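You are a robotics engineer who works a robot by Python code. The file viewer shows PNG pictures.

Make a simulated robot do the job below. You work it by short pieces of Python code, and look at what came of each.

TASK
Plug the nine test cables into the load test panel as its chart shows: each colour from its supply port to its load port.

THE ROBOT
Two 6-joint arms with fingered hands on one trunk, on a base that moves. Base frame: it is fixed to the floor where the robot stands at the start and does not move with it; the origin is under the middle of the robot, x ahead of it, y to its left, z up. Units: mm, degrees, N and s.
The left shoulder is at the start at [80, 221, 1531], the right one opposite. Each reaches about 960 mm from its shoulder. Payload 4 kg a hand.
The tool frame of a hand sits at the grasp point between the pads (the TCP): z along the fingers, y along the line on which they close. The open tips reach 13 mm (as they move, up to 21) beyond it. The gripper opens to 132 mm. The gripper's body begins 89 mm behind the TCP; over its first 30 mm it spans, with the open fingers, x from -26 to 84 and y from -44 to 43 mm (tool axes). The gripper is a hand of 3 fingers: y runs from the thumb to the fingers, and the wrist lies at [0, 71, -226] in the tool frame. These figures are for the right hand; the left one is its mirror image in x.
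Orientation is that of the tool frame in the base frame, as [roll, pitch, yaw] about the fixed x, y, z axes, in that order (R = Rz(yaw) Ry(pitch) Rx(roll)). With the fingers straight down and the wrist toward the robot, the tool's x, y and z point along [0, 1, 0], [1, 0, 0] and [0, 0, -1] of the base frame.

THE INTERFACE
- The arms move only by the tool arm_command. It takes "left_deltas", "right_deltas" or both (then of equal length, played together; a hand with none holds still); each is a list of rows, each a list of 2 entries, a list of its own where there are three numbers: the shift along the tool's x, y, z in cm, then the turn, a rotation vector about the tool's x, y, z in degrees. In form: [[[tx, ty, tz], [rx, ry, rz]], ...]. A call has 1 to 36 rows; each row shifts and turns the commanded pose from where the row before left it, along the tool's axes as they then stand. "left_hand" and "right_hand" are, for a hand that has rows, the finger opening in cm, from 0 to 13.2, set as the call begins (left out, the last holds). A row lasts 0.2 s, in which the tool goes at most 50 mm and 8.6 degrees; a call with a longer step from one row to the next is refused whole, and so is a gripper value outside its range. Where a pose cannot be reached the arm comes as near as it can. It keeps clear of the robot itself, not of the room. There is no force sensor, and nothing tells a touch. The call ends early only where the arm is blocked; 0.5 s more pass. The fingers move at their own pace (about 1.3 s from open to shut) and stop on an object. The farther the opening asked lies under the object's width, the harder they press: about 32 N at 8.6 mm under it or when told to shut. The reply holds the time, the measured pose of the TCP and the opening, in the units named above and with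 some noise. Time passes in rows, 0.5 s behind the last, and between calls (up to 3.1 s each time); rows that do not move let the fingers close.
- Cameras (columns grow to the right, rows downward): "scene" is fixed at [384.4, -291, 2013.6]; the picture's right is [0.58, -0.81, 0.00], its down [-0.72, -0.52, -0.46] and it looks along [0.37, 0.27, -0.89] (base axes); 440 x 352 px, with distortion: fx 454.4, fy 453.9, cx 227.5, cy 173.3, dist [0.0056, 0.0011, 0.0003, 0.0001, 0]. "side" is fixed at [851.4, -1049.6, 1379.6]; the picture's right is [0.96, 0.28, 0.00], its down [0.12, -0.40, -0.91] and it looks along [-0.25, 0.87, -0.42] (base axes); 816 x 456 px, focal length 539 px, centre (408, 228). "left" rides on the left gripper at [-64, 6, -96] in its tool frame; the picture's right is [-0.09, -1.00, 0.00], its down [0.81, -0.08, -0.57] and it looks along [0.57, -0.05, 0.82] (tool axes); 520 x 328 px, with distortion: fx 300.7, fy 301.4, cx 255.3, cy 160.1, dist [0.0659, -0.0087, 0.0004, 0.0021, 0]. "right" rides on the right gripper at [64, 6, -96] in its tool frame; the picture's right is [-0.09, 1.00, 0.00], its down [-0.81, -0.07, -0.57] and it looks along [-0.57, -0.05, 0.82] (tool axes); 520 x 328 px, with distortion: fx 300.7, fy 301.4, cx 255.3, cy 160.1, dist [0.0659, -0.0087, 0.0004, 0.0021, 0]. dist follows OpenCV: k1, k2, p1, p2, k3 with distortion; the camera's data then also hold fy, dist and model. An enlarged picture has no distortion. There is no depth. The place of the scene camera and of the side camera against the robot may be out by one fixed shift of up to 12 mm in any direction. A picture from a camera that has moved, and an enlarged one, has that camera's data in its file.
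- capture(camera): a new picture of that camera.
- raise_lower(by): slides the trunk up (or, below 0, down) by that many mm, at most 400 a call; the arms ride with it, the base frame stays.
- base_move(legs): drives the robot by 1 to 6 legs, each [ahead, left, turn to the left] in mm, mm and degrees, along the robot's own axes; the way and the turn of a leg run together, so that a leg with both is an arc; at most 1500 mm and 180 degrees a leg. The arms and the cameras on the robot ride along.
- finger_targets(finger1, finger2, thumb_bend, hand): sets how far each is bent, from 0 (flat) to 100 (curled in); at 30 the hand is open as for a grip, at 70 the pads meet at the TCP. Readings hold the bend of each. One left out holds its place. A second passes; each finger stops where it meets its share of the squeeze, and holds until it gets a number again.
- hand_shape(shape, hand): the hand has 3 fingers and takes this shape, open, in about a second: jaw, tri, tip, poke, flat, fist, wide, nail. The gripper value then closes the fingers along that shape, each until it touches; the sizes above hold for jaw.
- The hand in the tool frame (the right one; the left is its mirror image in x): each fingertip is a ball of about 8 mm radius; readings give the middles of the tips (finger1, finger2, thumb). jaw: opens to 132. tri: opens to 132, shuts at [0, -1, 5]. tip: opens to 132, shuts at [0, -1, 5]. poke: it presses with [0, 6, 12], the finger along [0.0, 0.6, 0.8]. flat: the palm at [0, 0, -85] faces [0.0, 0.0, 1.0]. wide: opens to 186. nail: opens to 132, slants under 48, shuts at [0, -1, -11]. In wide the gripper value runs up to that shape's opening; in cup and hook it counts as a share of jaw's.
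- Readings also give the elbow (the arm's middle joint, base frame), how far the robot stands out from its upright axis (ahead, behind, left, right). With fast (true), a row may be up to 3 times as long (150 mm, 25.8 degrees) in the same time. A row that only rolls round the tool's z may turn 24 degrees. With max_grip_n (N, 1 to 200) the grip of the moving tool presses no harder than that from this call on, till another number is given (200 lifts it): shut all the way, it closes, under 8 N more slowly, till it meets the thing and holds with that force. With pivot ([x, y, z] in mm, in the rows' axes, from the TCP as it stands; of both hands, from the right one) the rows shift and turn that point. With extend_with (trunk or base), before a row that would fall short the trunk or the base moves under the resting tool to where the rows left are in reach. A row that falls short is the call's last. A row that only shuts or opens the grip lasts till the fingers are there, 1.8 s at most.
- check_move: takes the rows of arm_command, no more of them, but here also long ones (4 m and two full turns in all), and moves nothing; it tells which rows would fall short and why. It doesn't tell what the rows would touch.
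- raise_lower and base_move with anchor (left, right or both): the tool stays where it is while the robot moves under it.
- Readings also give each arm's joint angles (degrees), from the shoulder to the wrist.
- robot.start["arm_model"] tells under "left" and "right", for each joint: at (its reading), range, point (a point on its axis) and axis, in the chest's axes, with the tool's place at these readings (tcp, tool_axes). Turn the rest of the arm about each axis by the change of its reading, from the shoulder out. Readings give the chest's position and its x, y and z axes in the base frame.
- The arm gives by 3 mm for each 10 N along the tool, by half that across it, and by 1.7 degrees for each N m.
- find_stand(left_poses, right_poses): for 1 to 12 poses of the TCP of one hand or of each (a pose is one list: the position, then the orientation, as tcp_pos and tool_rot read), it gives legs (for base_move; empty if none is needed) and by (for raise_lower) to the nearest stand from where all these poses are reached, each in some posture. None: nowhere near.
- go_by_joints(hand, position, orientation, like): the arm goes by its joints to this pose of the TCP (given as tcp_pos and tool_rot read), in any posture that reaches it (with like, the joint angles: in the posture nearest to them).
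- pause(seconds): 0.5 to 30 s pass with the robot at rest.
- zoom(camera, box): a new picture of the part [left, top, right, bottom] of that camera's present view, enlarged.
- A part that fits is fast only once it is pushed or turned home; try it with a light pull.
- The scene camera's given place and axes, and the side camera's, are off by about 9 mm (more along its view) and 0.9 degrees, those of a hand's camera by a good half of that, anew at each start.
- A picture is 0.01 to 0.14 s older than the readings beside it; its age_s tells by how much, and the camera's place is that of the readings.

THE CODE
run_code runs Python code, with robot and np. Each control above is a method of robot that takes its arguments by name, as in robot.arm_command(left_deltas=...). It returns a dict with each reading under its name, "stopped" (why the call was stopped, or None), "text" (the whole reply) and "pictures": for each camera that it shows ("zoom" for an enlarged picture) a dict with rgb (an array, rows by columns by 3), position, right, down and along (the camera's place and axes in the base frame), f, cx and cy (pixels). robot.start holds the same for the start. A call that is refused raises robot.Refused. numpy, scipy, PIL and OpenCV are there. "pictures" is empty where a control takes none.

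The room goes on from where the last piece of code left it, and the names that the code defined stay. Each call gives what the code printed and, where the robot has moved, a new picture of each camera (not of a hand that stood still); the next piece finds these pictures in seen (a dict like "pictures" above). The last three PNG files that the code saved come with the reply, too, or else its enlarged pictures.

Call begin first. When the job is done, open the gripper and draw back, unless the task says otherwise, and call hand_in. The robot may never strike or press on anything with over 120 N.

Request:
begin()

```text
The code runs in /workdir/runs/start0.
time: 0.0
left_tcp_pos: [728.3, 219.5, 999.9]
left_tool_rot: [151.4, -0.1, 90.1]
left_grip_width: 131.8
left_shape: jaw
left_bend: [30.0, 30.0, 30.0]
left_fingertips: [[-11.6, 74.0, 5.0], [12.3, 73.8, 4.5], [0.6, -75.8, 4.2]]
left_joint angles: [0.0, 36.8, 0.0, 56.4, 0.0, -104.4, 0.0]
left_elbow: [334.1, 220.5, 1253.1]
right_tcp_pos: [402.0, -666.0, 983.5]
right_tool_rot: [179.9, -0.1, 89.9]
right_grip_width: 131.9
right_shape: jaw
right_bend: [30.0, 30.0, 30.0]
right_fingertips: [[11.2, 73.7, 5.0], [-11.6, 75.1, 5.3], [-0.1, -74.9, 4.2]]
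right_joint angles: [48.7, 35.3, 0.0, 55.2, -32.3, -115.4, -56.3]
right_elbow: [244.7, -407.1, 1246.5]
trunk travel left (down, up): [-783.0, 57.0]
robot x, y, heading: [-1.2, -1.2, -0.1]
stands out: [807.0, 290.0, 291.0, 721.0]
chest position: [5.7, -1.8, 1530.3]
chest axes: [[1.0, 0.0, -0.0031], [0.0, 1.0, 0.0012], [0.0031, -0.0012, 1.0]]
at 0 s; pictures: scene, right, left, side
```

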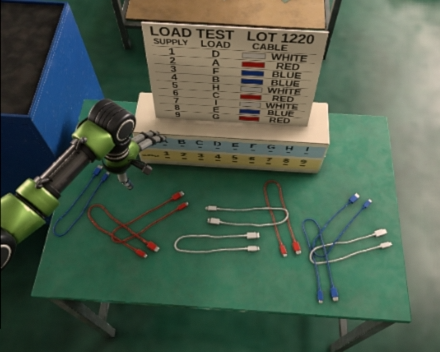

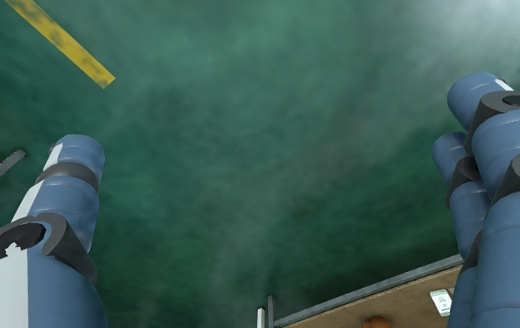

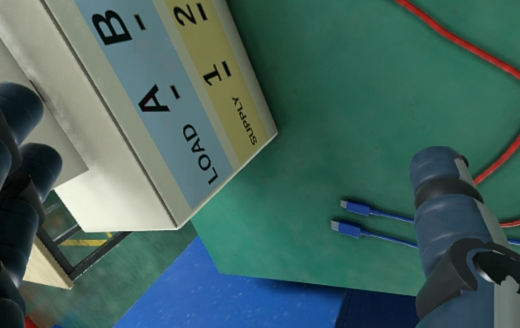

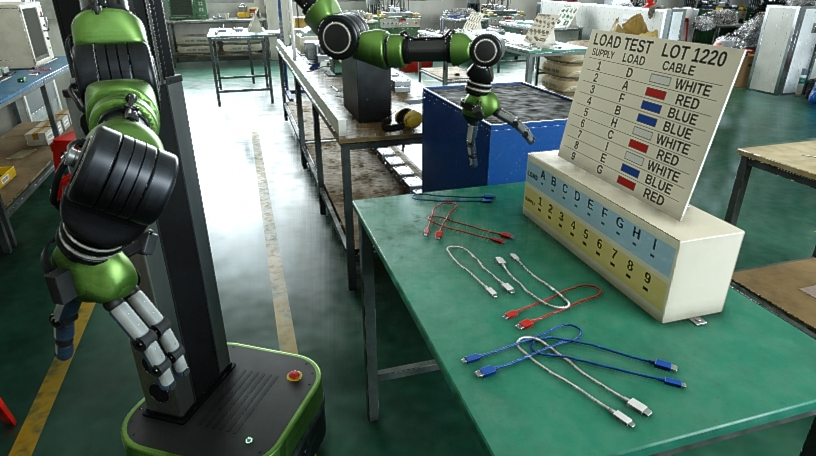

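```python
from PIL import Image
import cv2, json
print(robot.start.keys())
print(robot.start['arm_model'])
def save(p,name,s=1):
    im=Image.fromarray(np.asarray(p['rgb']).astype(np.uint8))
    if s!=1: im=im.resize((int(im.width*s),int(im.height*s)),Image.LANCZOS)
    im.save(name)
r=robot.zoom(camera='scene',box=[130,10,340,178]); save(r['pictures']['zoom'],'a.png'); print({k:v for k,v in r['pictures']['zoom'].items() if k!='rgb'}, r['pictures']['zoom']['rgb'].shape)
r=robot.zoom(camera='side',box=[510,20,770,340]); save(r['pictures']['zoom'],'b.png')
r=robot.zoom(camera='scene',box=[40,140,420,320]); save(r['pictures']['zoom'],'c.png')
print(r['text'])
for k,v in robot.start['pictures'].items(): print(k,{a:b for a,b in v.items() if a!='rgb'})
```

```text
dict_keys(['stopped', 'text', 'time', 'left_tcp_pos', 'left_tool_rot', 'left_grip_width', 'left_shape', 'left_bend', 'left_fingertips', 'left_joint angles', 'left_elbow', 'right_tcp_pos', 'right_tool_rot', 'right_grip_width', 'right_shape', 'right_bend', 'right_fingertips', 'right_joint angles', 'right_elbow', 'trunk travel left (down, up)', 'robot x, y, heading', 'stands out', 'chest position', 'chest axes', 'pictures', 'arm_model'])
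{'left': {'at': [0.03, 36.8, 0.0, 56.36, 0.02, -104.4, 0.02], 'range': [[-107.0, 107.0], [-66.0, 124.0], [0.0, 0.0], [2.0, 147.0], [-164.0, 164.0], [-115.0, 115.0], [-172.0, 172.0]], 'point': [[75.0, 222.8, 103.7], [75.3, 222.7, 0.1], [143.0, 222.6, -89.8], [331.2, 222.5, -276.7], [442.6, 222.5, -308.2], [674.8, 222.6, -294.6], [661.4, 222.5, -363.3]], 'axis': [[-0.0031, 0.0012, 1.0], [0.0005, -1.0, 0.0012], [0.0, 0.0, 0.0], [0.0005, -1.0, 0.0012], [-0.9983, -0.0006, -0.0582], [0.0005, -1.0, 0.0015], [0.1918, 0.0015, 0.9814]], 'slides': [False, False, False, False, False, False, False], 'tcp': [722.1, 222.3, -526.3], 'tool_axes': [[-0.0009, 1.0, -0.0014], [0.8751, 0.0015, 0.4839], [0.4839, -0.0008, -0.8751]]}, 'right': {'at': [48.71, 35.3, 0.0, 55.17, -32.26, -115.38, -56.33], 'range': [[-107.0, 107.0], [-66.0, 124.0], [0.0, 0.0], [2.0, 147.0], [-164.0, 164.0], [-115.0, 115.0], [-172.0, 172.0]], 'point': [[75.0, -218.9, 104.2], [75.3, -219.0, 0.6], [118.5, -268.0, -91.0], [239.6, -405.4, -282.8], [312.1, -487.9, -319.5], [465.6, -662.7, -316.9], [420.9, -662.8, -370.8]], 'axis': [[0.0031, -0.0012, -1.0], [-0.7514, -0.6598, -0.0015], [0.0, 0.0, 0.0], [-0.7514, -0.6598, -0.0015], [0.6598, -0.7514, 0.0111], [-0.64, -0.5541, 0.5324], [-0.6387, -0.0018, -0.7695]], 'slides': [False, False, False, False, False, False, False], 'tcp': [396.1, -663.1, -542.9], 'tool_axes': [[-0.0008, 1.0, -0.0016], [1.0, 0.0008, 0.0054], [0.0054, -0.0016, -1.0]]}}
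{'position': array([ 384.4, -291. , 2013.6]), 'right': array([ 0.5849, -0.8111,  0.    ]), 'down': array([-0.7206, -0.5196, -0.4591]), 'along': array([ 0.3724,  0.2685, -0.8884]), 'f': 948.0, 'cx': 204.3, 'cy': 340.8, 'age_s': 0.024} (351, 440, 3)
1.16 times; it has an f, cx and cy of its own
scene {'position': array([ 384.4, -291. , 2013.6]), 'right': array([ 0.5849, -0.8111,  0.    ]), 'down': array([-0.7206, -0.5196, -0.4591]), 'along': array([ 0.3724,  0.2685, -0.8884]), 'f': 454.4, 'cx': 227.5, 'cy': 173.3, 'fy': 453.9, 'dist': array([0.0056, 0.0011, 0.0003, 0.0001, 0.    ]), 'model': 'radial', 'age_s': 0.024}
right {'position': array([ 408.4, -600.5, 1080.5]), 'right': array([ 9.958e-01, -9.170e-02,  5.000e-04]), 'down': array([-0.0753, -0.8149,  0.5746]), 'along': array([-0.0523, -0.5722, -0.8185]), 'f': 300.7, 'cx': 255.3, 'cy': 160.1, 'fy': 301.4, 'dist': array([ 0.0659, -0.0087,  0.0004,  0.0021,  0.    ]), 'model': 'radial', 'age_s': 0.039}
left {'position': array([ 688. ,  157.2, 1087.7]), 'right': array([-0.8739, -0.0942, -0.477 ]), 'down': array([-0.3439,  0.813 ,  0.4698]), 'along': array([ 0.3436,  0.5746, -0.7429]), 'f': 300.7, 'cx': 255.3, 'cy': 160.1, 'fy': 301.4, 'dist': array([ 0.0659, -0.0087,  0.0004,  0.0021,  0.    ]), 'model': 'radial', 'age_s': 0.033}
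side {'position': array([  851.4, -1049.6,  1379.6]), 'right': array([0.9609, 0.2767, 0.    ]), 'down': array([ 0.1162, -0.4036, -0.9075]), 'along': array([-0.2512,  0.8721, -0.42  ]), 'f': 538.6, 'cx': 408.0, 'cy': 228.0, 'age_s': 0.016}
at 0 s; pictures: a.png, b.png, c.png
```

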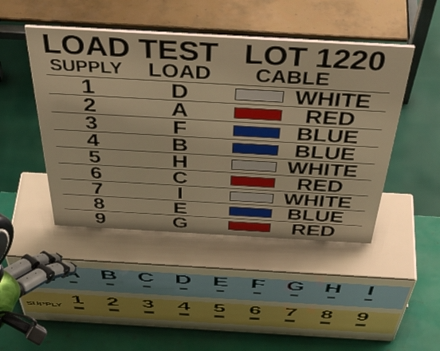

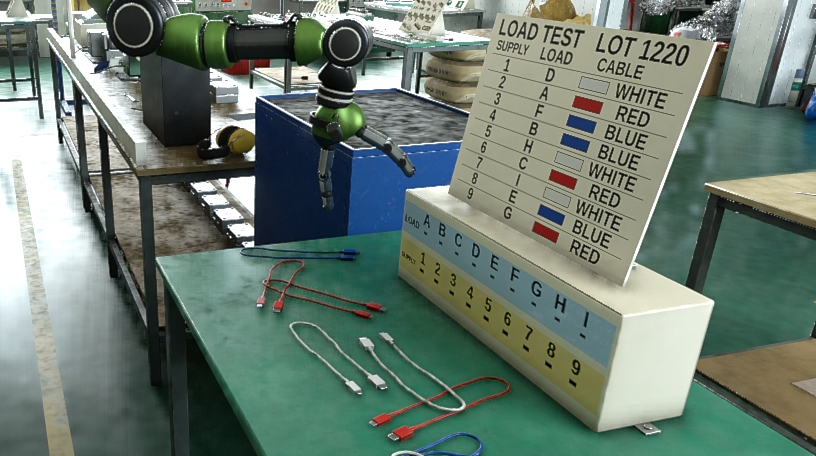

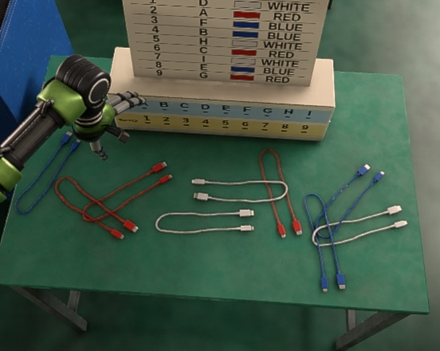

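```python
def zoom(cam,box,name=None,s=1):
    r=robot.zoom(camera=cam,box=list(map(float,box))); p=r['pictures']['zoom']
    if name: save(p,name,s)
    return p
p=zoom('left',[120,20,260,140],'a.png',2)
p=zoom('left',[310,180,430,256],'b.png',2)
p=zoom('side',[560,200,690,320],'c.png',1)
```

```text
at 0 s; pictures: a.png, b.png, c.png
```

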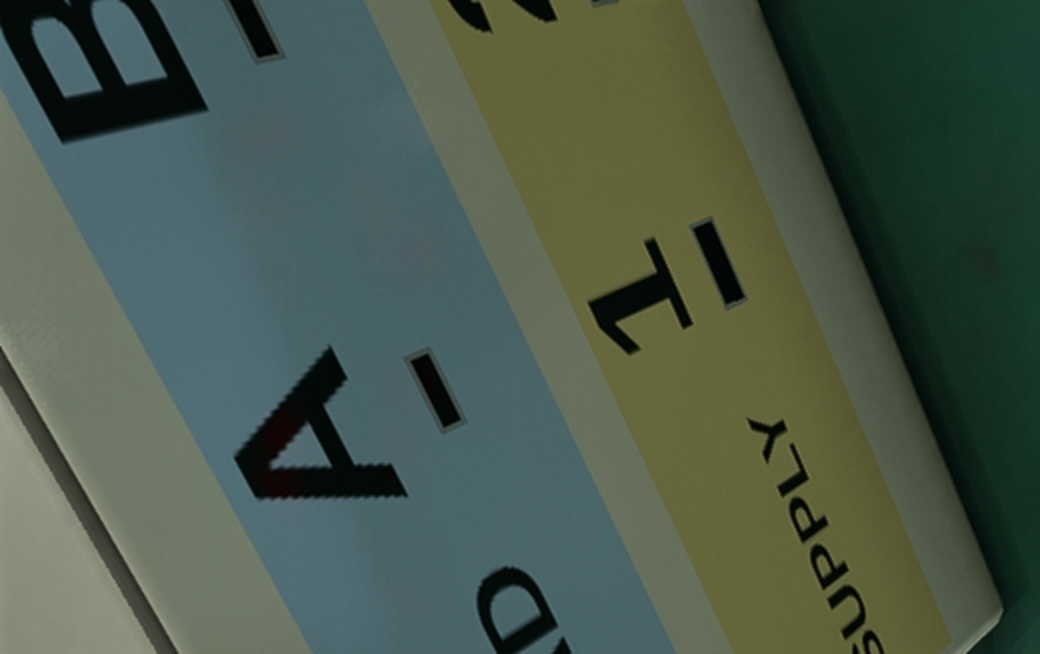

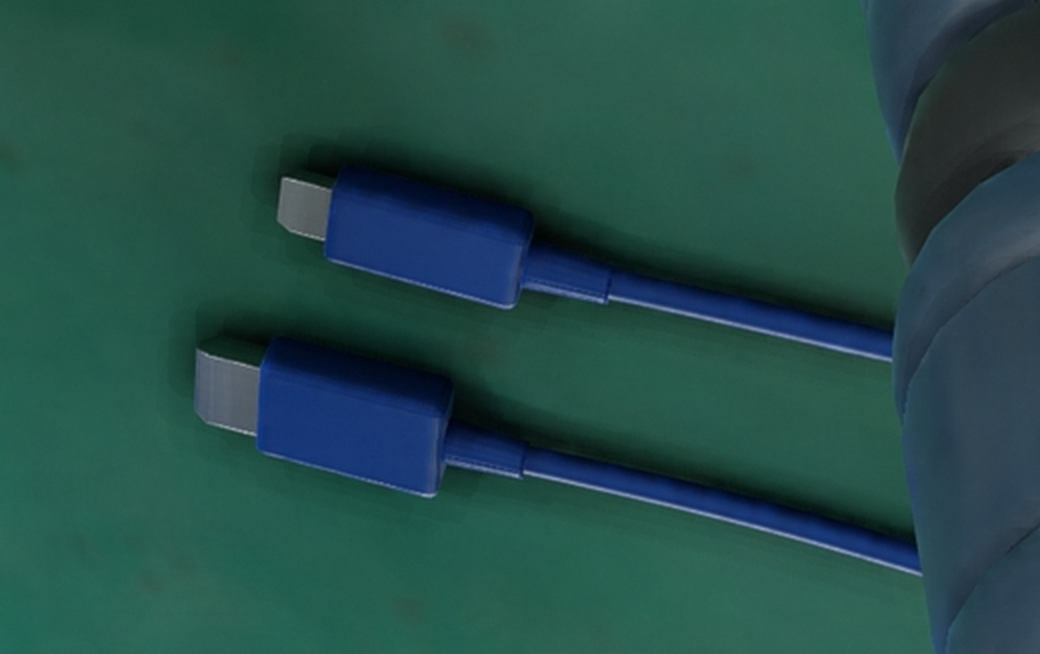

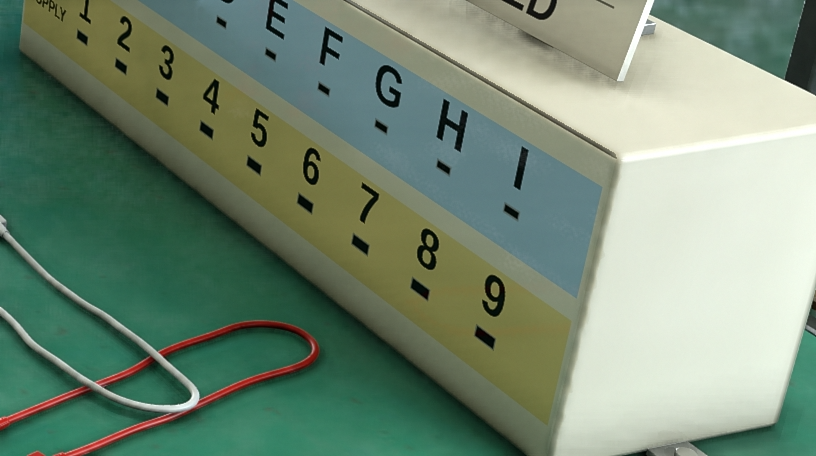

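```python
import time
from scipy.spatial.transform import Rotation as Rot
np.set_printoptions(precision=2,suppress=True,linewidth=160)
def camK(p):
    return np.array([[p['f'],0,p['cx']],[0,p.get('fy',p['f']),p['cy']],[0,0,1.]]), np.array(p.get('dist',np.zeros(5)),float)
def camR(p):
    return np.array([p['right'],p['down'],p['along']]).T
def ray(p,u,v):
    K,d=camK(p)
    xy=cv2.undistortPoints(np.array([[[u,v]]],float),K,d)[0,0]
    w=camR(p)@np.array([xy[0],xy[1],1.]); return np.array(p['position'],float),w/np.linalg.norm(w)
def proj(p,X):
    K,d=camK(p); X=np.atleast_2d(X).astype(float)
    c=(X-p['position'])@camR(p)
    uv,_=cv2.projectPoints(c,np.zeros(3),np.zeros(3),K,d); return uv[:,0]
def tri(rays):
    A=np.zeros((3,3));b=np.zeros(3)
    for o,w in rays:
        M=np.eye(3)-np.outer(w,w);A+=M;b+=M@o
    X=np.linalg.solve(A,b)
    return X,[np.linalg.norm(np.cross(X-o,w)) for o,w in rays]
def onz(p,u,v,z):
    o,w=ray(p,u,v); return o+w*(z-o[2])/w[2]
P=robot.start['pictures']
S,D,L=P['scene'],P['side'],P['left']
print('front bottom left',tri([ray(D,523,214),ray(L,277,133)]))
print('front top left',tri([ray(D,528,154),ray(L,178,229)]))
print('front bottom right',tri([ray(D,662,322),ray(S,319,172)]))
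print('front top right',tri([ray(D,683,240),ray(S,329,141)]))
print('back top right',tri([ray(D,744,231),ray(S,327,103)]))
print('table near left',tri([ray(D,353,201),ray(S,32,295)]))
print('blue plug',tri([ray(D,475,373),ray(S,335,301)]))
print('white plug',tri([ray(D,650,414),ray(S,386,231)]))
print('red plug',tri([ray(D,517,327),ray(S,299,254)]))
print('port1',tri([ray(D,544,214),ray(L,226,68)]))
save(D,'a.png',2);save(S,'b.png',3)
```

```text
front bottom left (array([786.77, 322.89, 806.37]), [np.float64(7.958037754392027), np.float64(7.958037754392016)])
front top left (array([781.64, 310.26, 980.07]), [np.float64(6.906783730917357), np.float64(6.906783730917326)])
front bottom right (array([1059.83, -145.32,  813.8 ]), [np.float64(8.514175399003781), np.float64(8.514175399003944)])
front top right (array([1064.71, -139.45,  976.6 ]), [np.float64(7.241670949341359), np.float64(7.241670949341815)])
back top right (array([1171.58,  -72.62,  976.34]), [np.float64(8.38294615038878), np.float64(8.382946150388266)])
table near left (array([300.74, 283.3 , 801.04]), [np.float64(2.6337829639716976), np.float64(2.633782963971624)])
blue plug (array([ 757.66, -370.23,  809.39]), [np.float64(8.678089468585778), np.float64(8.678089468585851)])
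white plug (array([1011.97, -391.63,  810.62]), [np.float64(10.44794010449911), np.float64(10.447940104499343)])
red plug (array([ 809.8 , -228.44,  811.1 ]), [np.float64(8.254934668747923), np.float64(8.254934668747973)])
port1 (array([839.34, 253.97, 840.49]), [np.float64(4.930419869699083), np.float64(4.930419869699065)])
at 0 s; pictures: a.png, b.png
```

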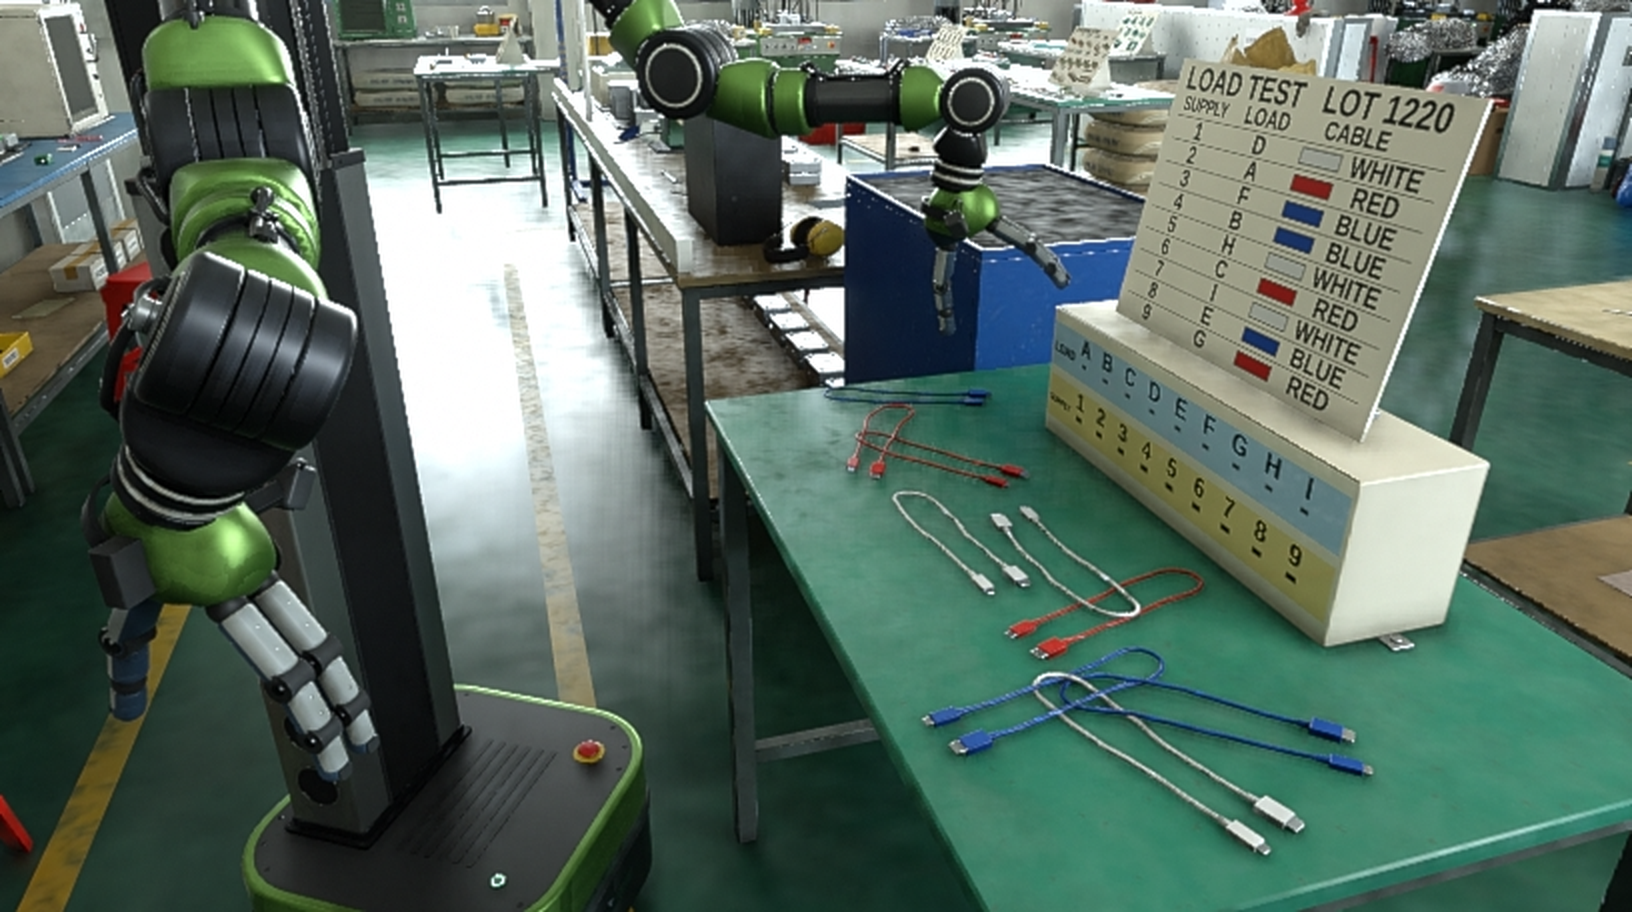

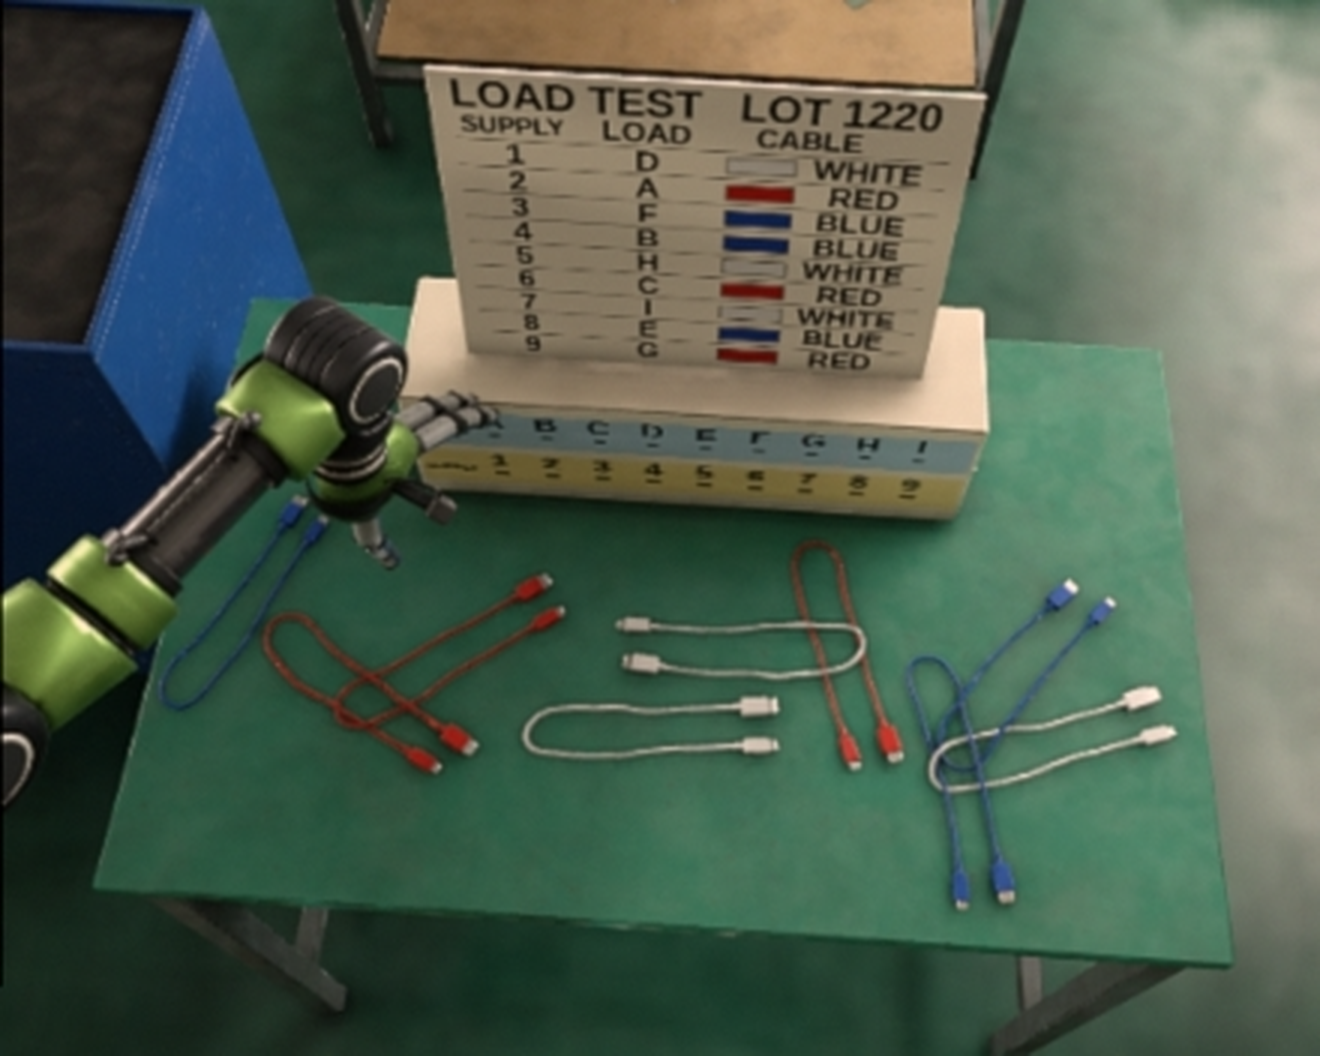

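```python
from scipy.optimize import least_squares
ST={'r':robot.start}
def upd(r):
    if 'right_tcp_pos' in r: ST['r']=r
    if r.get('stopped'): print('STOPPED:',r['stopped'])
    return r
def eul(e): return Rot.from_euler('xyz',e,degrees=True).as_matrix()
def toeul(R): return Rot.from_matrix(R).as_euler('xyz',degrees=True)
def rv(v): return Rot.from_rotvec(np.radians(v)).as_matrix()
def torv(R): return np.degrees(Rot.from_matrix(R).as_rotvec())
def pose(h,r=None):
    r=r or ST['r']; return np.array(r[h+'_tcp_pos'],float),eul(r[h+'_tool_rot'])
def mkrows(p0,R0,p1,R1,step=30,astep=7,nmin=1):
    w=torv(R0.T@R1); n=int(max(nmin,np.ceil(np.linalg.norm(p1-p0)/step),np.ceil(np.linalg.norm(w)/astep)))
    rows=[];R=R0.copy()
    for i in range(n):
        rows.append([list(map(float,R.T@(p1-p0)/n/10)),list(map(float,w/n))]); R=R@rv(w/n)
    return rows
def send(h,rows,grip=None,**kw):
    r=None
    for i in range(0,len(rows),36):
        a={h+'_deltas':rows[i:i+36]}
        if grip is not None: a[h+'_hand']=grip/10
        r=upd(robot.arm_command(**a,**kw))
        if r.get('stopped'): break
    return r
def move(h,p,R=None,step=30,astep=7,grip=None,nmin=1,**kw):
    p0,R0=pose(h); R=R0 if R is None else R
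    return send(h,mkrows(p0,R0,np.array(p,float),R,step,astep,nmin),grip,**kw)
Z0=[[0,0,0],[0,0,0]]
AM=robot.start['arm_model']
def fk(h,q,pts=False):
    m=AM[h]; R=np.eye(3); t=np.zeros(3); out=[]
    for i in range(7):
        out.append(R@np.array(m['point'][i])+t)
        if i==2: continue
        a=np.array(m['axis'][i]); a=a/np.linalg.norm(a); Ri=rv(a*(q[i]-m['at'][i])); pi=np.array(m['point'][i])
        t=R@(pi-Ri@pi)+t; R=R@Ri
    p=R@np.array(m['tcp'])+t; Rt=R@np.array(m['tool_axes']).T
    return (p,Rt,out) if pts else (p,Rt)
def chest(r=None):
    r=r or ST['r']; return np.array(r['chest position'],float),np.array(r['chest axes'],float).T
idx=[0,1,3,4,5,6]
def ik(h,p,R,q0=None,ch=None):
    cp,cR=ch or chest(); pl=cR.T@(p-cp); Rl=cR.T@R
    q0=np.array(ST['r'][h+'_joint angles'] if q0 is None else q0,float)
    rg=np.array(AM[h]['range'])[idx]
    def f(x):
        q=np.zeros(7);q[idx]=x;a,B=fk(h,q); return np.r_[a-pl,5*torv(Rl.T@B)]
    s=least_squares(f,np.clip(q0[idx],rg[:,0]+.1,rg[:,1]-.1),bounds=(rg[:,0],rg[:,1]))
    q=np.zeros(7);q[idx]=s.x; return q,np.linalg.norm(s.fun)
TH=30.3
def setframe(th):
    global TH,RP
    TH=th; RP=rv([0,0,th])
setframe(30.3)
def W(n,l,z): return RP@np.array([n,l,z],float)
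def Pn(X): return np.asarray(X,float)@RP
def status():
    r=ST['r']
    for h in ['left','right']: print(h,Pn(r[h+'_tcp_pos']),r[h+'_tool_rot'],'w',r[h+'_grip_width'],'q',r[h+'_joint angles'])
    print('base',r['robot x, y, heading'],'chest',r['chest position'],'t',r['time'])
for nm,(u,v) in {'tl':(252,299),'nl':(94,886),'nr':(1231,964),'fr':(1161,351)}.items(): print(nm,Pn(onz(S,u/3,v/3,805)))
p,R=pose('left')
r=move('left',p+np.array([-250,60,100]),R); print(r['text']); status()
print(fk('left',r['left_joint angles'])[0]@chest()[1].T+chest()[0])
```

```text
tl [1031.7   107.05  805.  ]
nl [398.22  92.65 805.  ]
nr [ 426.9  -891.79  805.  ]
fr [1057.53 -873.44  805.  ]
time: 2.2
left_tcp_pos: [666.4, 236.0, 1023.7]
left_tool_rot: [151.3, -0.1, 90.1]
left_grip_width: 131.8
left_shape: jaw
left_bend: [30.0, 30.0, 30.0]
left_fingertips: [[-11.6, 74.0, 5.0], [12.3, 73.8, 4.5], [0.6, -75.8, 4.2]]
left_joint angles: [1.7, 25.6, 0.0, 78.9, -0.4, -115.6, -1.8]
left_elbow: [276.3, 227.3, 1210.3]
left hand out of reach, approached as far as the arm can: row 3 (row 3: joint 5 at its end (1 is at the shoulder); short by 16.0 mm and 0.0 degrees)
right_tcp_pos: [401.7, -665.7, 983.8]
right_tool_rot: [-180.0, -0.2, 89.9]
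right_grip_width: 131.9
right_shape: jaw
right_bend: [30.0, 30.0, 30.0]
right_fingertips: [[11.2, 73.7, 5.0], [-11.6, 75.1, 5.3], [-0.1, -74.9, 4.2]]
right_joint angles: [48.7, 35.4, 0.0, 55.1, -32.3, -115.4, -56.3]
right_elbow: [245.5, -407.9, 1247.6]
left joints allow a turn about the tool's z of: [170.0, -170.0]
trunk travel left (down, up): [-783.0, 57.0]
robot x, y, heading: [-1.2, -1.2, -0.1]
stands out: [745.0, 290.0, 293.0, 721.0]
chest position: [5.2, -1.7, 1530.3]
chest axes: [[1.0, 0.0, -0.0027], [0.0, 1.0, 0.0011], [0.0027, -0.0011, 1.0]]
left [ 694.44 -132.46 1023.7 ] [151.3, -0.1, 90.1] w 131.8 q [1.7, 25.6, 0.0, 78.9, -0.4, -115.6, -1.8]
right [  10.96 -777.43  983.8 ] [-180.0, -0.2, 89.9] w 131.9 q [48.7, 35.4, 0.0, 55.1, -32.3, -115.4, -56.3]
base [-1.2, -1.2, -0.1] chest [5.2, -1.7, 1530.3] t 2.2
[ 664.42  237.01 1026.05]
at 2 s; pictures: scene, left, side
```

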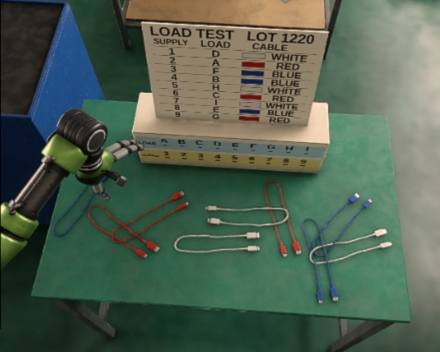

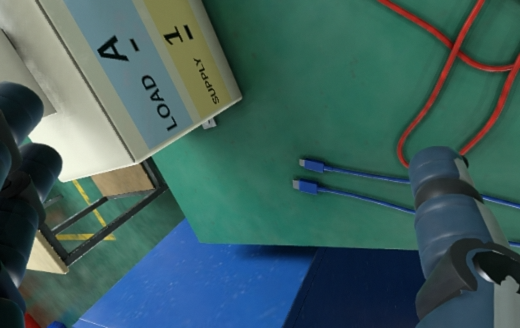

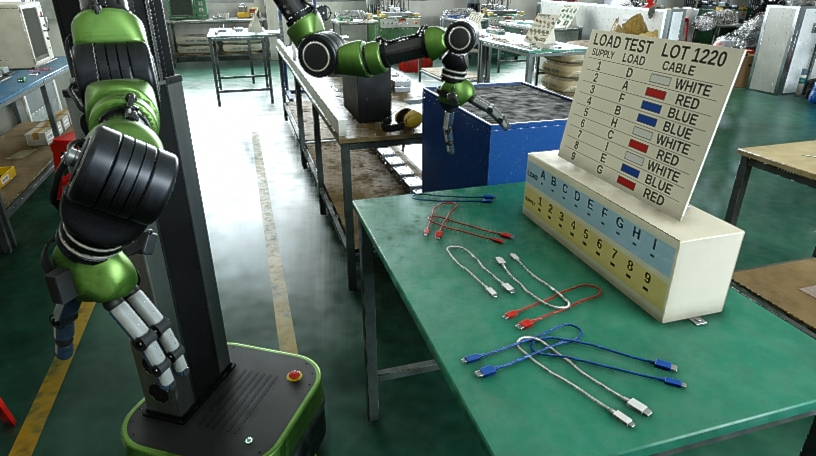

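```python
def toolR(h,psi,tilt):
    # psi: direction (deg, in panel frame) in which the plug points; tilt: fingers lean toward that direction
    d=RP@np.array([np.cos(np.radians(psi)),np.sin(np.radians(psi)),0]); t=np.radians(tilt); up=np.array([0,0,1.])
    z=np.sin(t)*d-np.cos(t)*up; f=np.cos(t)*d+np.sin(t)*up
    x=-f if h=='right' else f
    return np.array([x,np.cross(z,x),z]).T
def ikm(h,p,R,ch=None):
    best=None
    for q7 in (0,-100,100):
        q,e=ik(h,p,R,[0,30,0,55,0,-80,q7],ch)
        if best is None or e<best[1]-1e-3: best=(q,e)
        if e<1e-2: break
    return best
for cz in (1530,1430):
  ch=(W(130,-200,cz),RP)
  print('chest z',cz)
  for l in (-200,-400,-600):
    for z in (845,915):
        q,e=ikm('right',W(825,l,z),toolR('right',0,25),ch); print(l,z,q.round(),round(e,1))
  for (n,l,psi) in [(750,30,-30),(680,-230,-60),(530,-180,-120),(640,-330,90),(570,-420,-90),(550,-540,180),(700,-740,-40),(620,-810,-75),(460,-650,180)]:
        q,e=ikm('right',W(n,l,810),toolR('right',psi,25),ch); print(n,l,psi,q.round(),round(e,1))
```

```text
chest z 1530
-200 845 [-28.  45.   0.  12. 130.  65. 153.] 41.3
-200 915 [-29.  50.   0.  12. 131.  72. 148.] 4.7
-400 845 [-10.  36.   0.  24. -54. -58. -42.] 0.0
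-400 915 [-10.  26.   0.  55. -46. -71. -59.] 0.0
-600 845 [ 12.  39.   0.  18. -59. -41. -52.] 0.0
-600 915 [ 12.  27.   0.  53. -43. -56. -76.] 0.0
750 30 -30 [-47.  48.   0.  12. -26. -81.   1.] 151.7
680 -230 -60 [-32.  42.   0.  12. -17. -92.  15.] 42.1
530 -180 -120 [-34.  39.   0.  12.  26. -90.  63.] 8.9
640 -330 90 [  1.   2.   0.  70.  36. -35. 165.] 0.0
570 -420 -90 [ -12.   17.    0.   50.  -11. -112.   22.] 0.0
550 -540 180 [ 24.  25.   0.  36.  28. -99.  71.] 0.0
700 -740 -40 [ 24.  39.   0.  12. -57. -57. -29.] 4.3
620 -810 -75 [ 32.  40.   0.  12. -46. -72. -16.] 20.6
460 -650 180 [  41.   21.    0.   44.   17. -108.   57.] 0.0
chest z 1430
-200 845 [-29.  42.   0.  32. -47. -81. -41.] 0.0
-200 915 [-29.  37.   0.  53. -46. -92. -53.] 0.0
-400 845 [-10.  25.   0.  62. -45. -76. -64.] 0.0
-400 915 [-10.  24.   0.  75. -44. -84. -72.] 0.0
-600 845 [ 12.  26.   0.  61. -40. -60. -80.] 0.0
-600 915 [ 12.  25.   0.  74. -37. -70. -89.] 0.0
750 30 -30 [-48.  54.   0.  12. -27. -91.  -1.] 106.6
680 -230 -60 [ -32.   39.    0.   31.  -19. -113.   11.] 0.0
530 -180 -120 [ -34.   25.    0.   53.   29. -115.   78.] 11.7
640 -330 90 [  3.  -3.   0.  91.  31. -50. 172.] 16.3
570 -420 -90 [ -12.   11.    0.   67.  -14. -115.   19.] 74.7
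550 -540 180 [  23.   17.    0.   65.   31. -115.   83.] 21.1
700 -740 -40 [ 24.  22.   0.  60. -47. -77. -56.] 0.0
620 -810 -75 [ 32.  28.   0.  51. -44. -94. -34.] 0.0
460 -650 180 [  39.   18.    0.   58.   19. -115.   65.] 60.3
at 2 s; pictures: none, as the robot has not moved
```

```python
def fkw(h,q,ch=None):
    cp,cR=ch or chest(); p,R=fk(h,q); return cR@p+cp,cR@R
def jmove(h,q1,grip=None,step=40,astep=7.5,**kw):
    q0=np.array(ST['r'][h+'_joint angles'],float); q1=np.array(q1,float)
    n=1
    while True:
        T=[fkw(h,q0+(q1-q0)*i/n) for i in range(n+1)]
        if all(np.linalg.norm(T[i+1][0]-T[i][0])<step and np.linalg.norm(torv(T[i][1].T@T[i+1][1]))<astep for i in range(n)): break
        n+=1
    rows=[[list(map(float,T[i][1].T@(T[i+1][0]-T[i][0])/10)),list(map(float,torv(T[i][1].T@T[i+1][1])))] for i in range(n)]
    return send(h,rows,grip,**kw)
qL=[10,0,0,105,0,-105,0]; qR=[20,0,0,105,0,-105,0]
print(fkw('left',qL)[0],fkw('right',qR)[0])
r=jmove('left',qL); r=jmove('right',qR); status()
t=W(130,-200,0)
r=upd(robot.base_move(legs=[[float(t[0]),float(t[1]),31.0]])); print(r['text']); status()
```

```text
[542.54 302.32 989.17] [ 521.4  -381.14  989.27]
left [621.16 -13.66 988.7 ] [140.1, 0.2, 99.9] w 131.8 q [10.1, 0.0, 0.0, 105.2, 0.2, -105.2, -0.1]
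right [ 258.89 -594.76  989.5 ] [140.1, -0.1, 69.9] w 131.9 q [20.0, 0.2, 0.0, 105.1, 0.0, -105.2, 0.1]
base [-1.2, -1.2, -0.1] chest [1.7, -1.1, 1530.4] t 6.6
time: 9.0
left_tcp_pos: [549.6, 488.0, 988.0]
left_tool_rot: [140.2, 0.1, 130.0]
left_grip_width: 131.8
left_shape: jaw
left_bend: [30.0, 30.0, 30.0]
left_fingertips: [[-11.6, 74.0, 5.0], [12.3, 73.8, 4.5], [0.6, -75.8, 4.2]]
left_joint angles: [10.1, 0.1, 0.0, 105.1, 0.2, -105.2, -0.1]
left_elbow: [218.5, 210.9, 1155.5]
right_tcp_pos: [875.5, -114.8, 988.4]
right_tool_rot: [140.2, 0.1, 99.9]
right_grip_width: 131.9
right_shape: jaw
right_bend: [30.0, 30.0, 30.0]
right_fingertips: [[11.2, 73.7, 5.0], [-11.6, 75.1, 5.3], [-0.1, -74.9, 4.2]]
right_joint angles: [20.0, 0.2, 0.0, 105.2, 0.0, -105.3, 0.1]
right_elbow: [446.5, -189.5, 1158.0]
trunk travel left (down, up): [-783.0, 57.0]
robot x, y, heading: [233.3, -47.7, 29.9]
stands out: [619.0, 290.0, 333.0, 425.0]
chest position: [233.4, -44.7, 1529.5]
chest axes: [[0.8655, 0.5009, -0.0035], [-0.5009, 0.8655, 0.0005], [0.0032, 0.0013, 1.0]]
left [720.73 144.05 988.  ] [140.2, 0.1, 130.0] w 131.8 q [10.1, 0.1, 0.0, 105.1, 0.2, -105.2, -0.1]
right [ 697.98 -540.83  988.4 ] [140.2, 0.1, 99.9] w 131.9 q [20.0, 0.2, 0.0, 105.2, 0.0, -105.3, 0.1]
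base [233.3, -47.7, 29.9] chest [233.4, -44.7, 1529.5] t 9.0
at 9 s; pictures: scene, right, left, side
```

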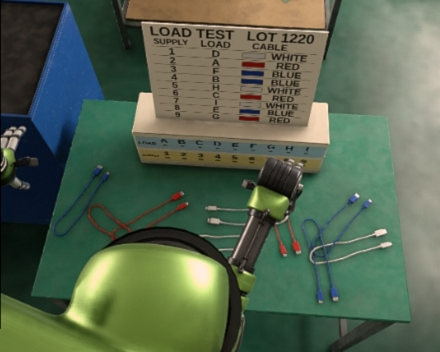

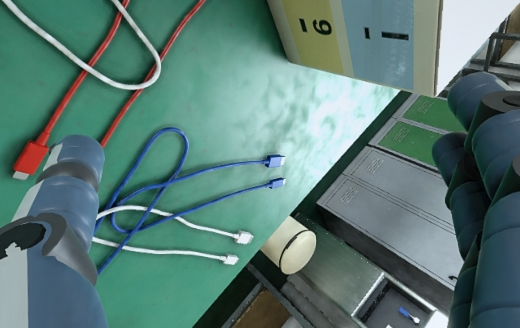

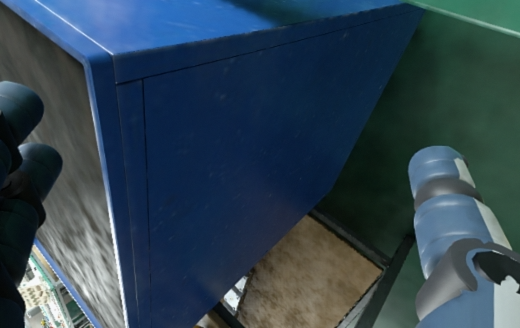

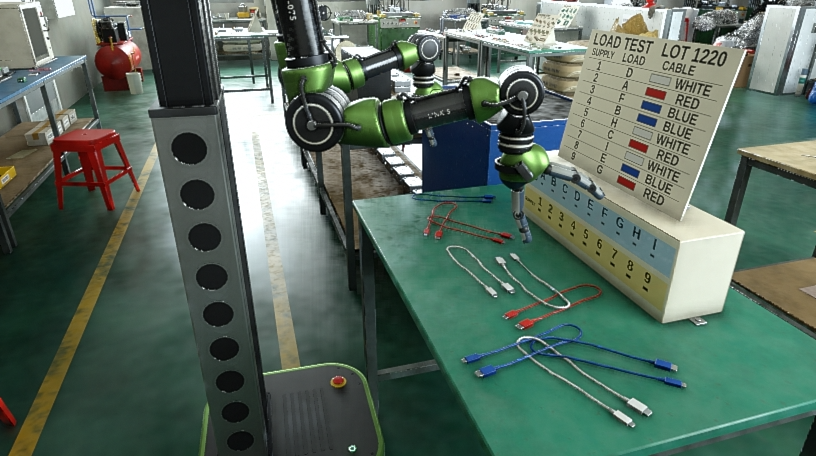

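```python
print(Pn(tri([ray(S,30,116),ray(D,488,125),ray(seen['left'],90,60)])[0]))
print(Pn(tri([ray(S,66,3),ray(D,592,98)])[0]))
print(Pn(onz(D,423,89,1000)))
for u,v in [(423,89),(488,125)]: print([Pn(onz(D,u,v,z)) for z in (950,1000,1050)])
```

```text
[836.52 160.   985.24]
[1169.    127.08 1058.71]
[ 771.01  662.21 1000.  ]
[array([845.49, 925.38, 950.  ]), array([ 771.01,  662.21, 1000.  ]), array([ 696.52,  399.04, 1050.  ])]
[array([879.84, 269.71, 950.  ]), array([ 801.36,   82.85, 1000.  ]), array([ 722.88, -104.01, 1050.  ])]
at 9 s; pictures: none, as the robot has not moved
```

```python
r=jmove('left',[-5,-8,0,112,0,-105,0])
def pathchk(h,p1,R1,p0=None,R0=None,q=None,n=8,ch=None):
    if p0 is None: p0,R0=pose(h)
    w=torv(R0.T@R1); worst=0; q=np.array(ST['r'][h+'_joint angles'] if q is None else q,float)
    n=max(n,int(np.linalg.norm(w)/12))
    for i in range(1,n+1):
        q,e=ik(h,p0+(p1-p0)*i/n,R0@rv(w*i/n),q,ch); worst=max(worst,e)
    return q,worst
p=W(700,-420,920);R=toolR('right',0,30)
q,e=pathchk('right',p,R);print(q,e)
if e<1: r=move('right',p,R)
status()
```

```text
[ -4.79  -6.52   0.    96.25 -45.32 -70.55 -66.04] 1.1585179270360448e-11
left [667.91  24.92 979.5 ] [141.1, 0.2, 115.1] w 131.8 q [-5.3, -8.0, 0.0, 112.0, 0.2, -104.9, 0.5]
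right [ 701.03 -420.07  920.  ] [179.8, 30.0, -150.1] w 131.9 q [-5.1, -6.9, 0.0, 96.9, -45.4, -71.1, -65.7]
base [233.2, -47.7, 29.9] chest [230.6, -45.8, 1530.9] t 14.8
at 15 s; pictures: scene, right, left, side
```

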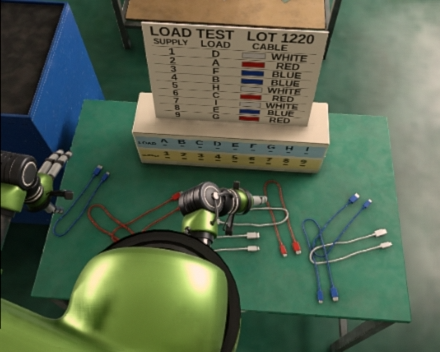

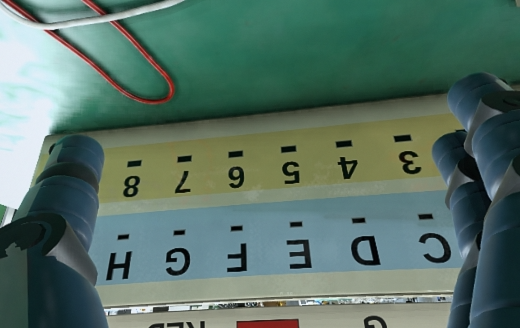

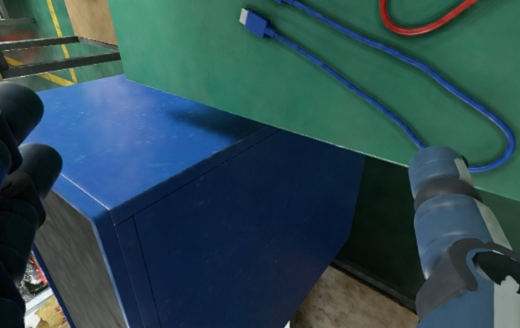

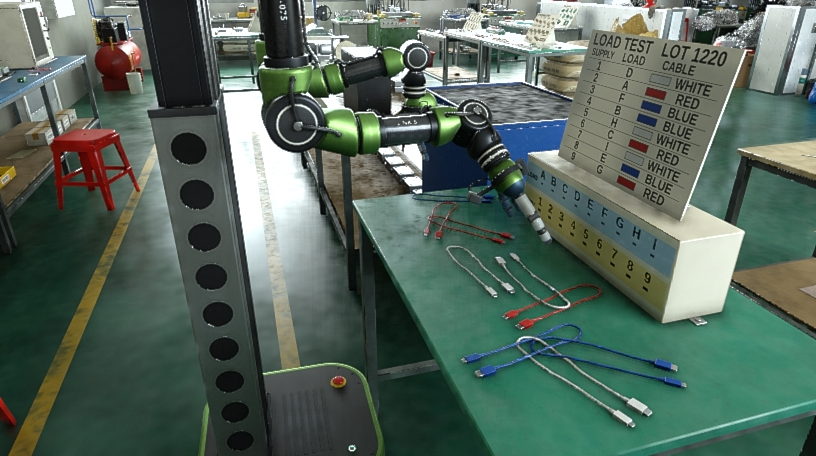

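```python
def savef(p,name,s=1,flip=True,gam=1):
    a=np.asarray(p['rgb']).astype(float)
    if gam!=1: a=255*(a/255)**gam
    im=Image.fromarray(a.astype(np.uint8))
    if s!=1: im=im.resize((int(im.width*s),int(im.height*s)),Image.LANCZOS)
    if flip: im=im.rotate(180)
    im.save(name)
p=zoom('right',[246,122,333,177]); savef(p,'a.png',1.5,gam=.5); print({k:v for k,v in p.items() if k!='rgb'})
p=zoom('right',[253,197,340,252]); savef(p,'b.png',1.5,gam=.5)
for i in range(6):
    r=robot.capture(camera='right'); print(list(r.keys())[:5], r['pictures']['right']['position'], r['pictures']['right']['along']*1000)
print(r['text'])
```

```text
{'position': array([724.4, -54.7, 972.9]), 'right': array([-0.43,  0.9 ,  0.05]), 'down': array([0.4 , 0.14, 0.91]), 'along': array([ 0.81,  0.41, -0.42]), 'f': 1793.8, 'cx': 57.4, 'cy': 226.6, 'age_s': 0.025}
['stopped', 'text', 'taken', 'pictures'] [724.4 -54.7 972.9] [ 810.3  406.7 -421.9]
['stopped', 'text', 'taken', 'pictures'] [724.4 -54.7 972.9] [ 810.3  406.7 -421.9]
['stopped', 'text', 'taken', 'pictures'] [724.4 -54.7 972.9] [ 810.3  406.7 -421.9]
['stopped', 'text', 'taken', 'pictures'] [724.4 -54.7 972.9] [ 810.3  406.7 -421.9]
['stopped', 'text', 'taken', 'pictures'] [724.4 -54.7 972.9] [ 810.3  406.7 -421.9]
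['stopped', 'text', 'taken', 'pictures'] [724.4 -54.7 972.9] [ 810.3  406.7 -421.9]
taken
at 15 s; pictures: a.png, b.png
```

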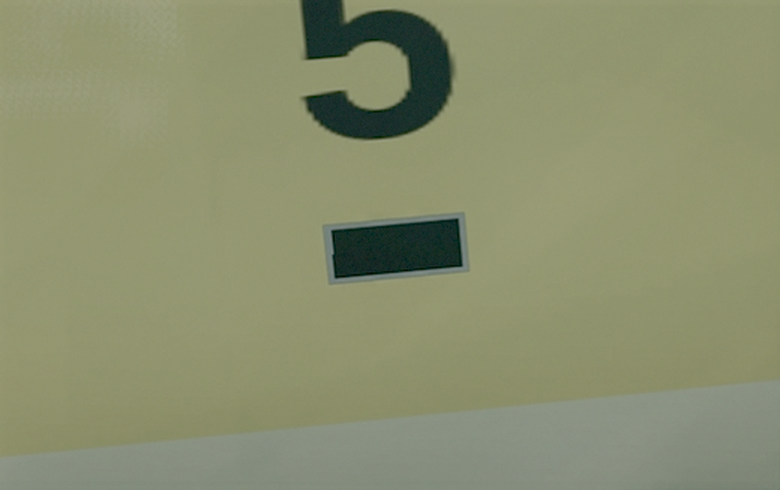

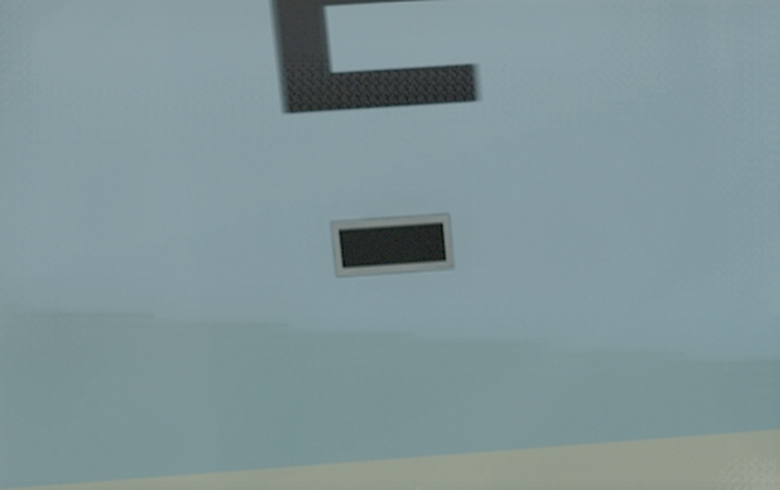

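```python
t0=time.time()
for i in range(5):
    r=send('right',[Z0]); p=r['pictures'].get('right')
    tp,tR=pose('right')
    print(tp,r['right_tool_rot'],r['chest position'],r['right_joint angles'],list(r['pictures'].keys()))
    p=robot.capture(camera='right')['pictures']['right']
    print('   ',p['position'],tR.T@(p['position']-tp),torv(tR.T@camR(p)))
print(time.time()-t0)
t0=time.time();p=zoom('right',[253,197,340,252]);print(time.time()-t0)
p=robot.capture(camera='right')['pictures']['right']
for nm,(u,v) in {'3':(402,138),'5':(289,149),'8':(135,163),'C':(425,217),'E':(296,224),'H':(124,237)}.items():
    o,w=ray(p,u,v);o=Pn(o);w=Pn(w); print(nm,o+w*(845-o[0])/w[0])
```

```text
[817.2  -8.8 920.2] [179.8, 30.0, -150.1] [230.6, -45.9, 1530.9] [-5.1, -6.9, 0.0, 97.0, -45.4, -71.1, -65.7] []
    [724.4 -54.5 973.1] [ 62.95   6.98 -97.4 ] [-26.56 -29.15  92.05]
[817.1  -8.7 920.3] [179.8, 30.0, -150.1] [230.6, -45.8, 1530.9] [-5.1, -6.9, 0.0, 97.0, -45.3, -71.1, -65.7] []
    [724.4 -54.5 973.1] [ 62.97   6.85 -97.3 ] [-26.58 -29.16  92.08]
[817.2  -8.8 920.3] [179.7, 30.0, -150.2] [230.6, -45.8, 1530.9] [-5.1, -6.9, 0.0, 97.0, -45.3, -71.1, -65.7] []
    [724.4 -54.5 973.1] [ 63.01   6.97 -97.31] [-26.55 -29.18  92.  ]
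[817.2  -8.8 920.3] [179.7, 30.0, -150.2] [230.6, -45.8, 1530.9] [-5.1, -6.9, 0.0, 97.0, -45.3, -71.1, -65.7] []
    [724.4 -54.5 973.1] [ 63.01   6.97 -97.31] [-26.56 -29.18  92.01]
[817.2  -8.8 920.3] [179.7, 30.0, -150.2] [230.6, -45.8, 1530.9] [-5.1, -6.9, 0.0, 97.0, -45.3, -71.1, -65.7] []
    [724.4 -54.5 973.1] [ 63.01   6.97 -97.31] [-26.55 -29.18  92.01]
6.438320636749268
0.6347482204437256
3 [ 845.   -297.87  848.43]
5 [ 845.   -396.88  849.76]
8 [ 845.   -540.55  850.82]
C [ 845.   -298.48  918.71]
E [ 845.   -397.99  918.12]
H [ 845.   -541.33  918.35]
at 16 s; pictures: scene, side, 035_zoom.png
```

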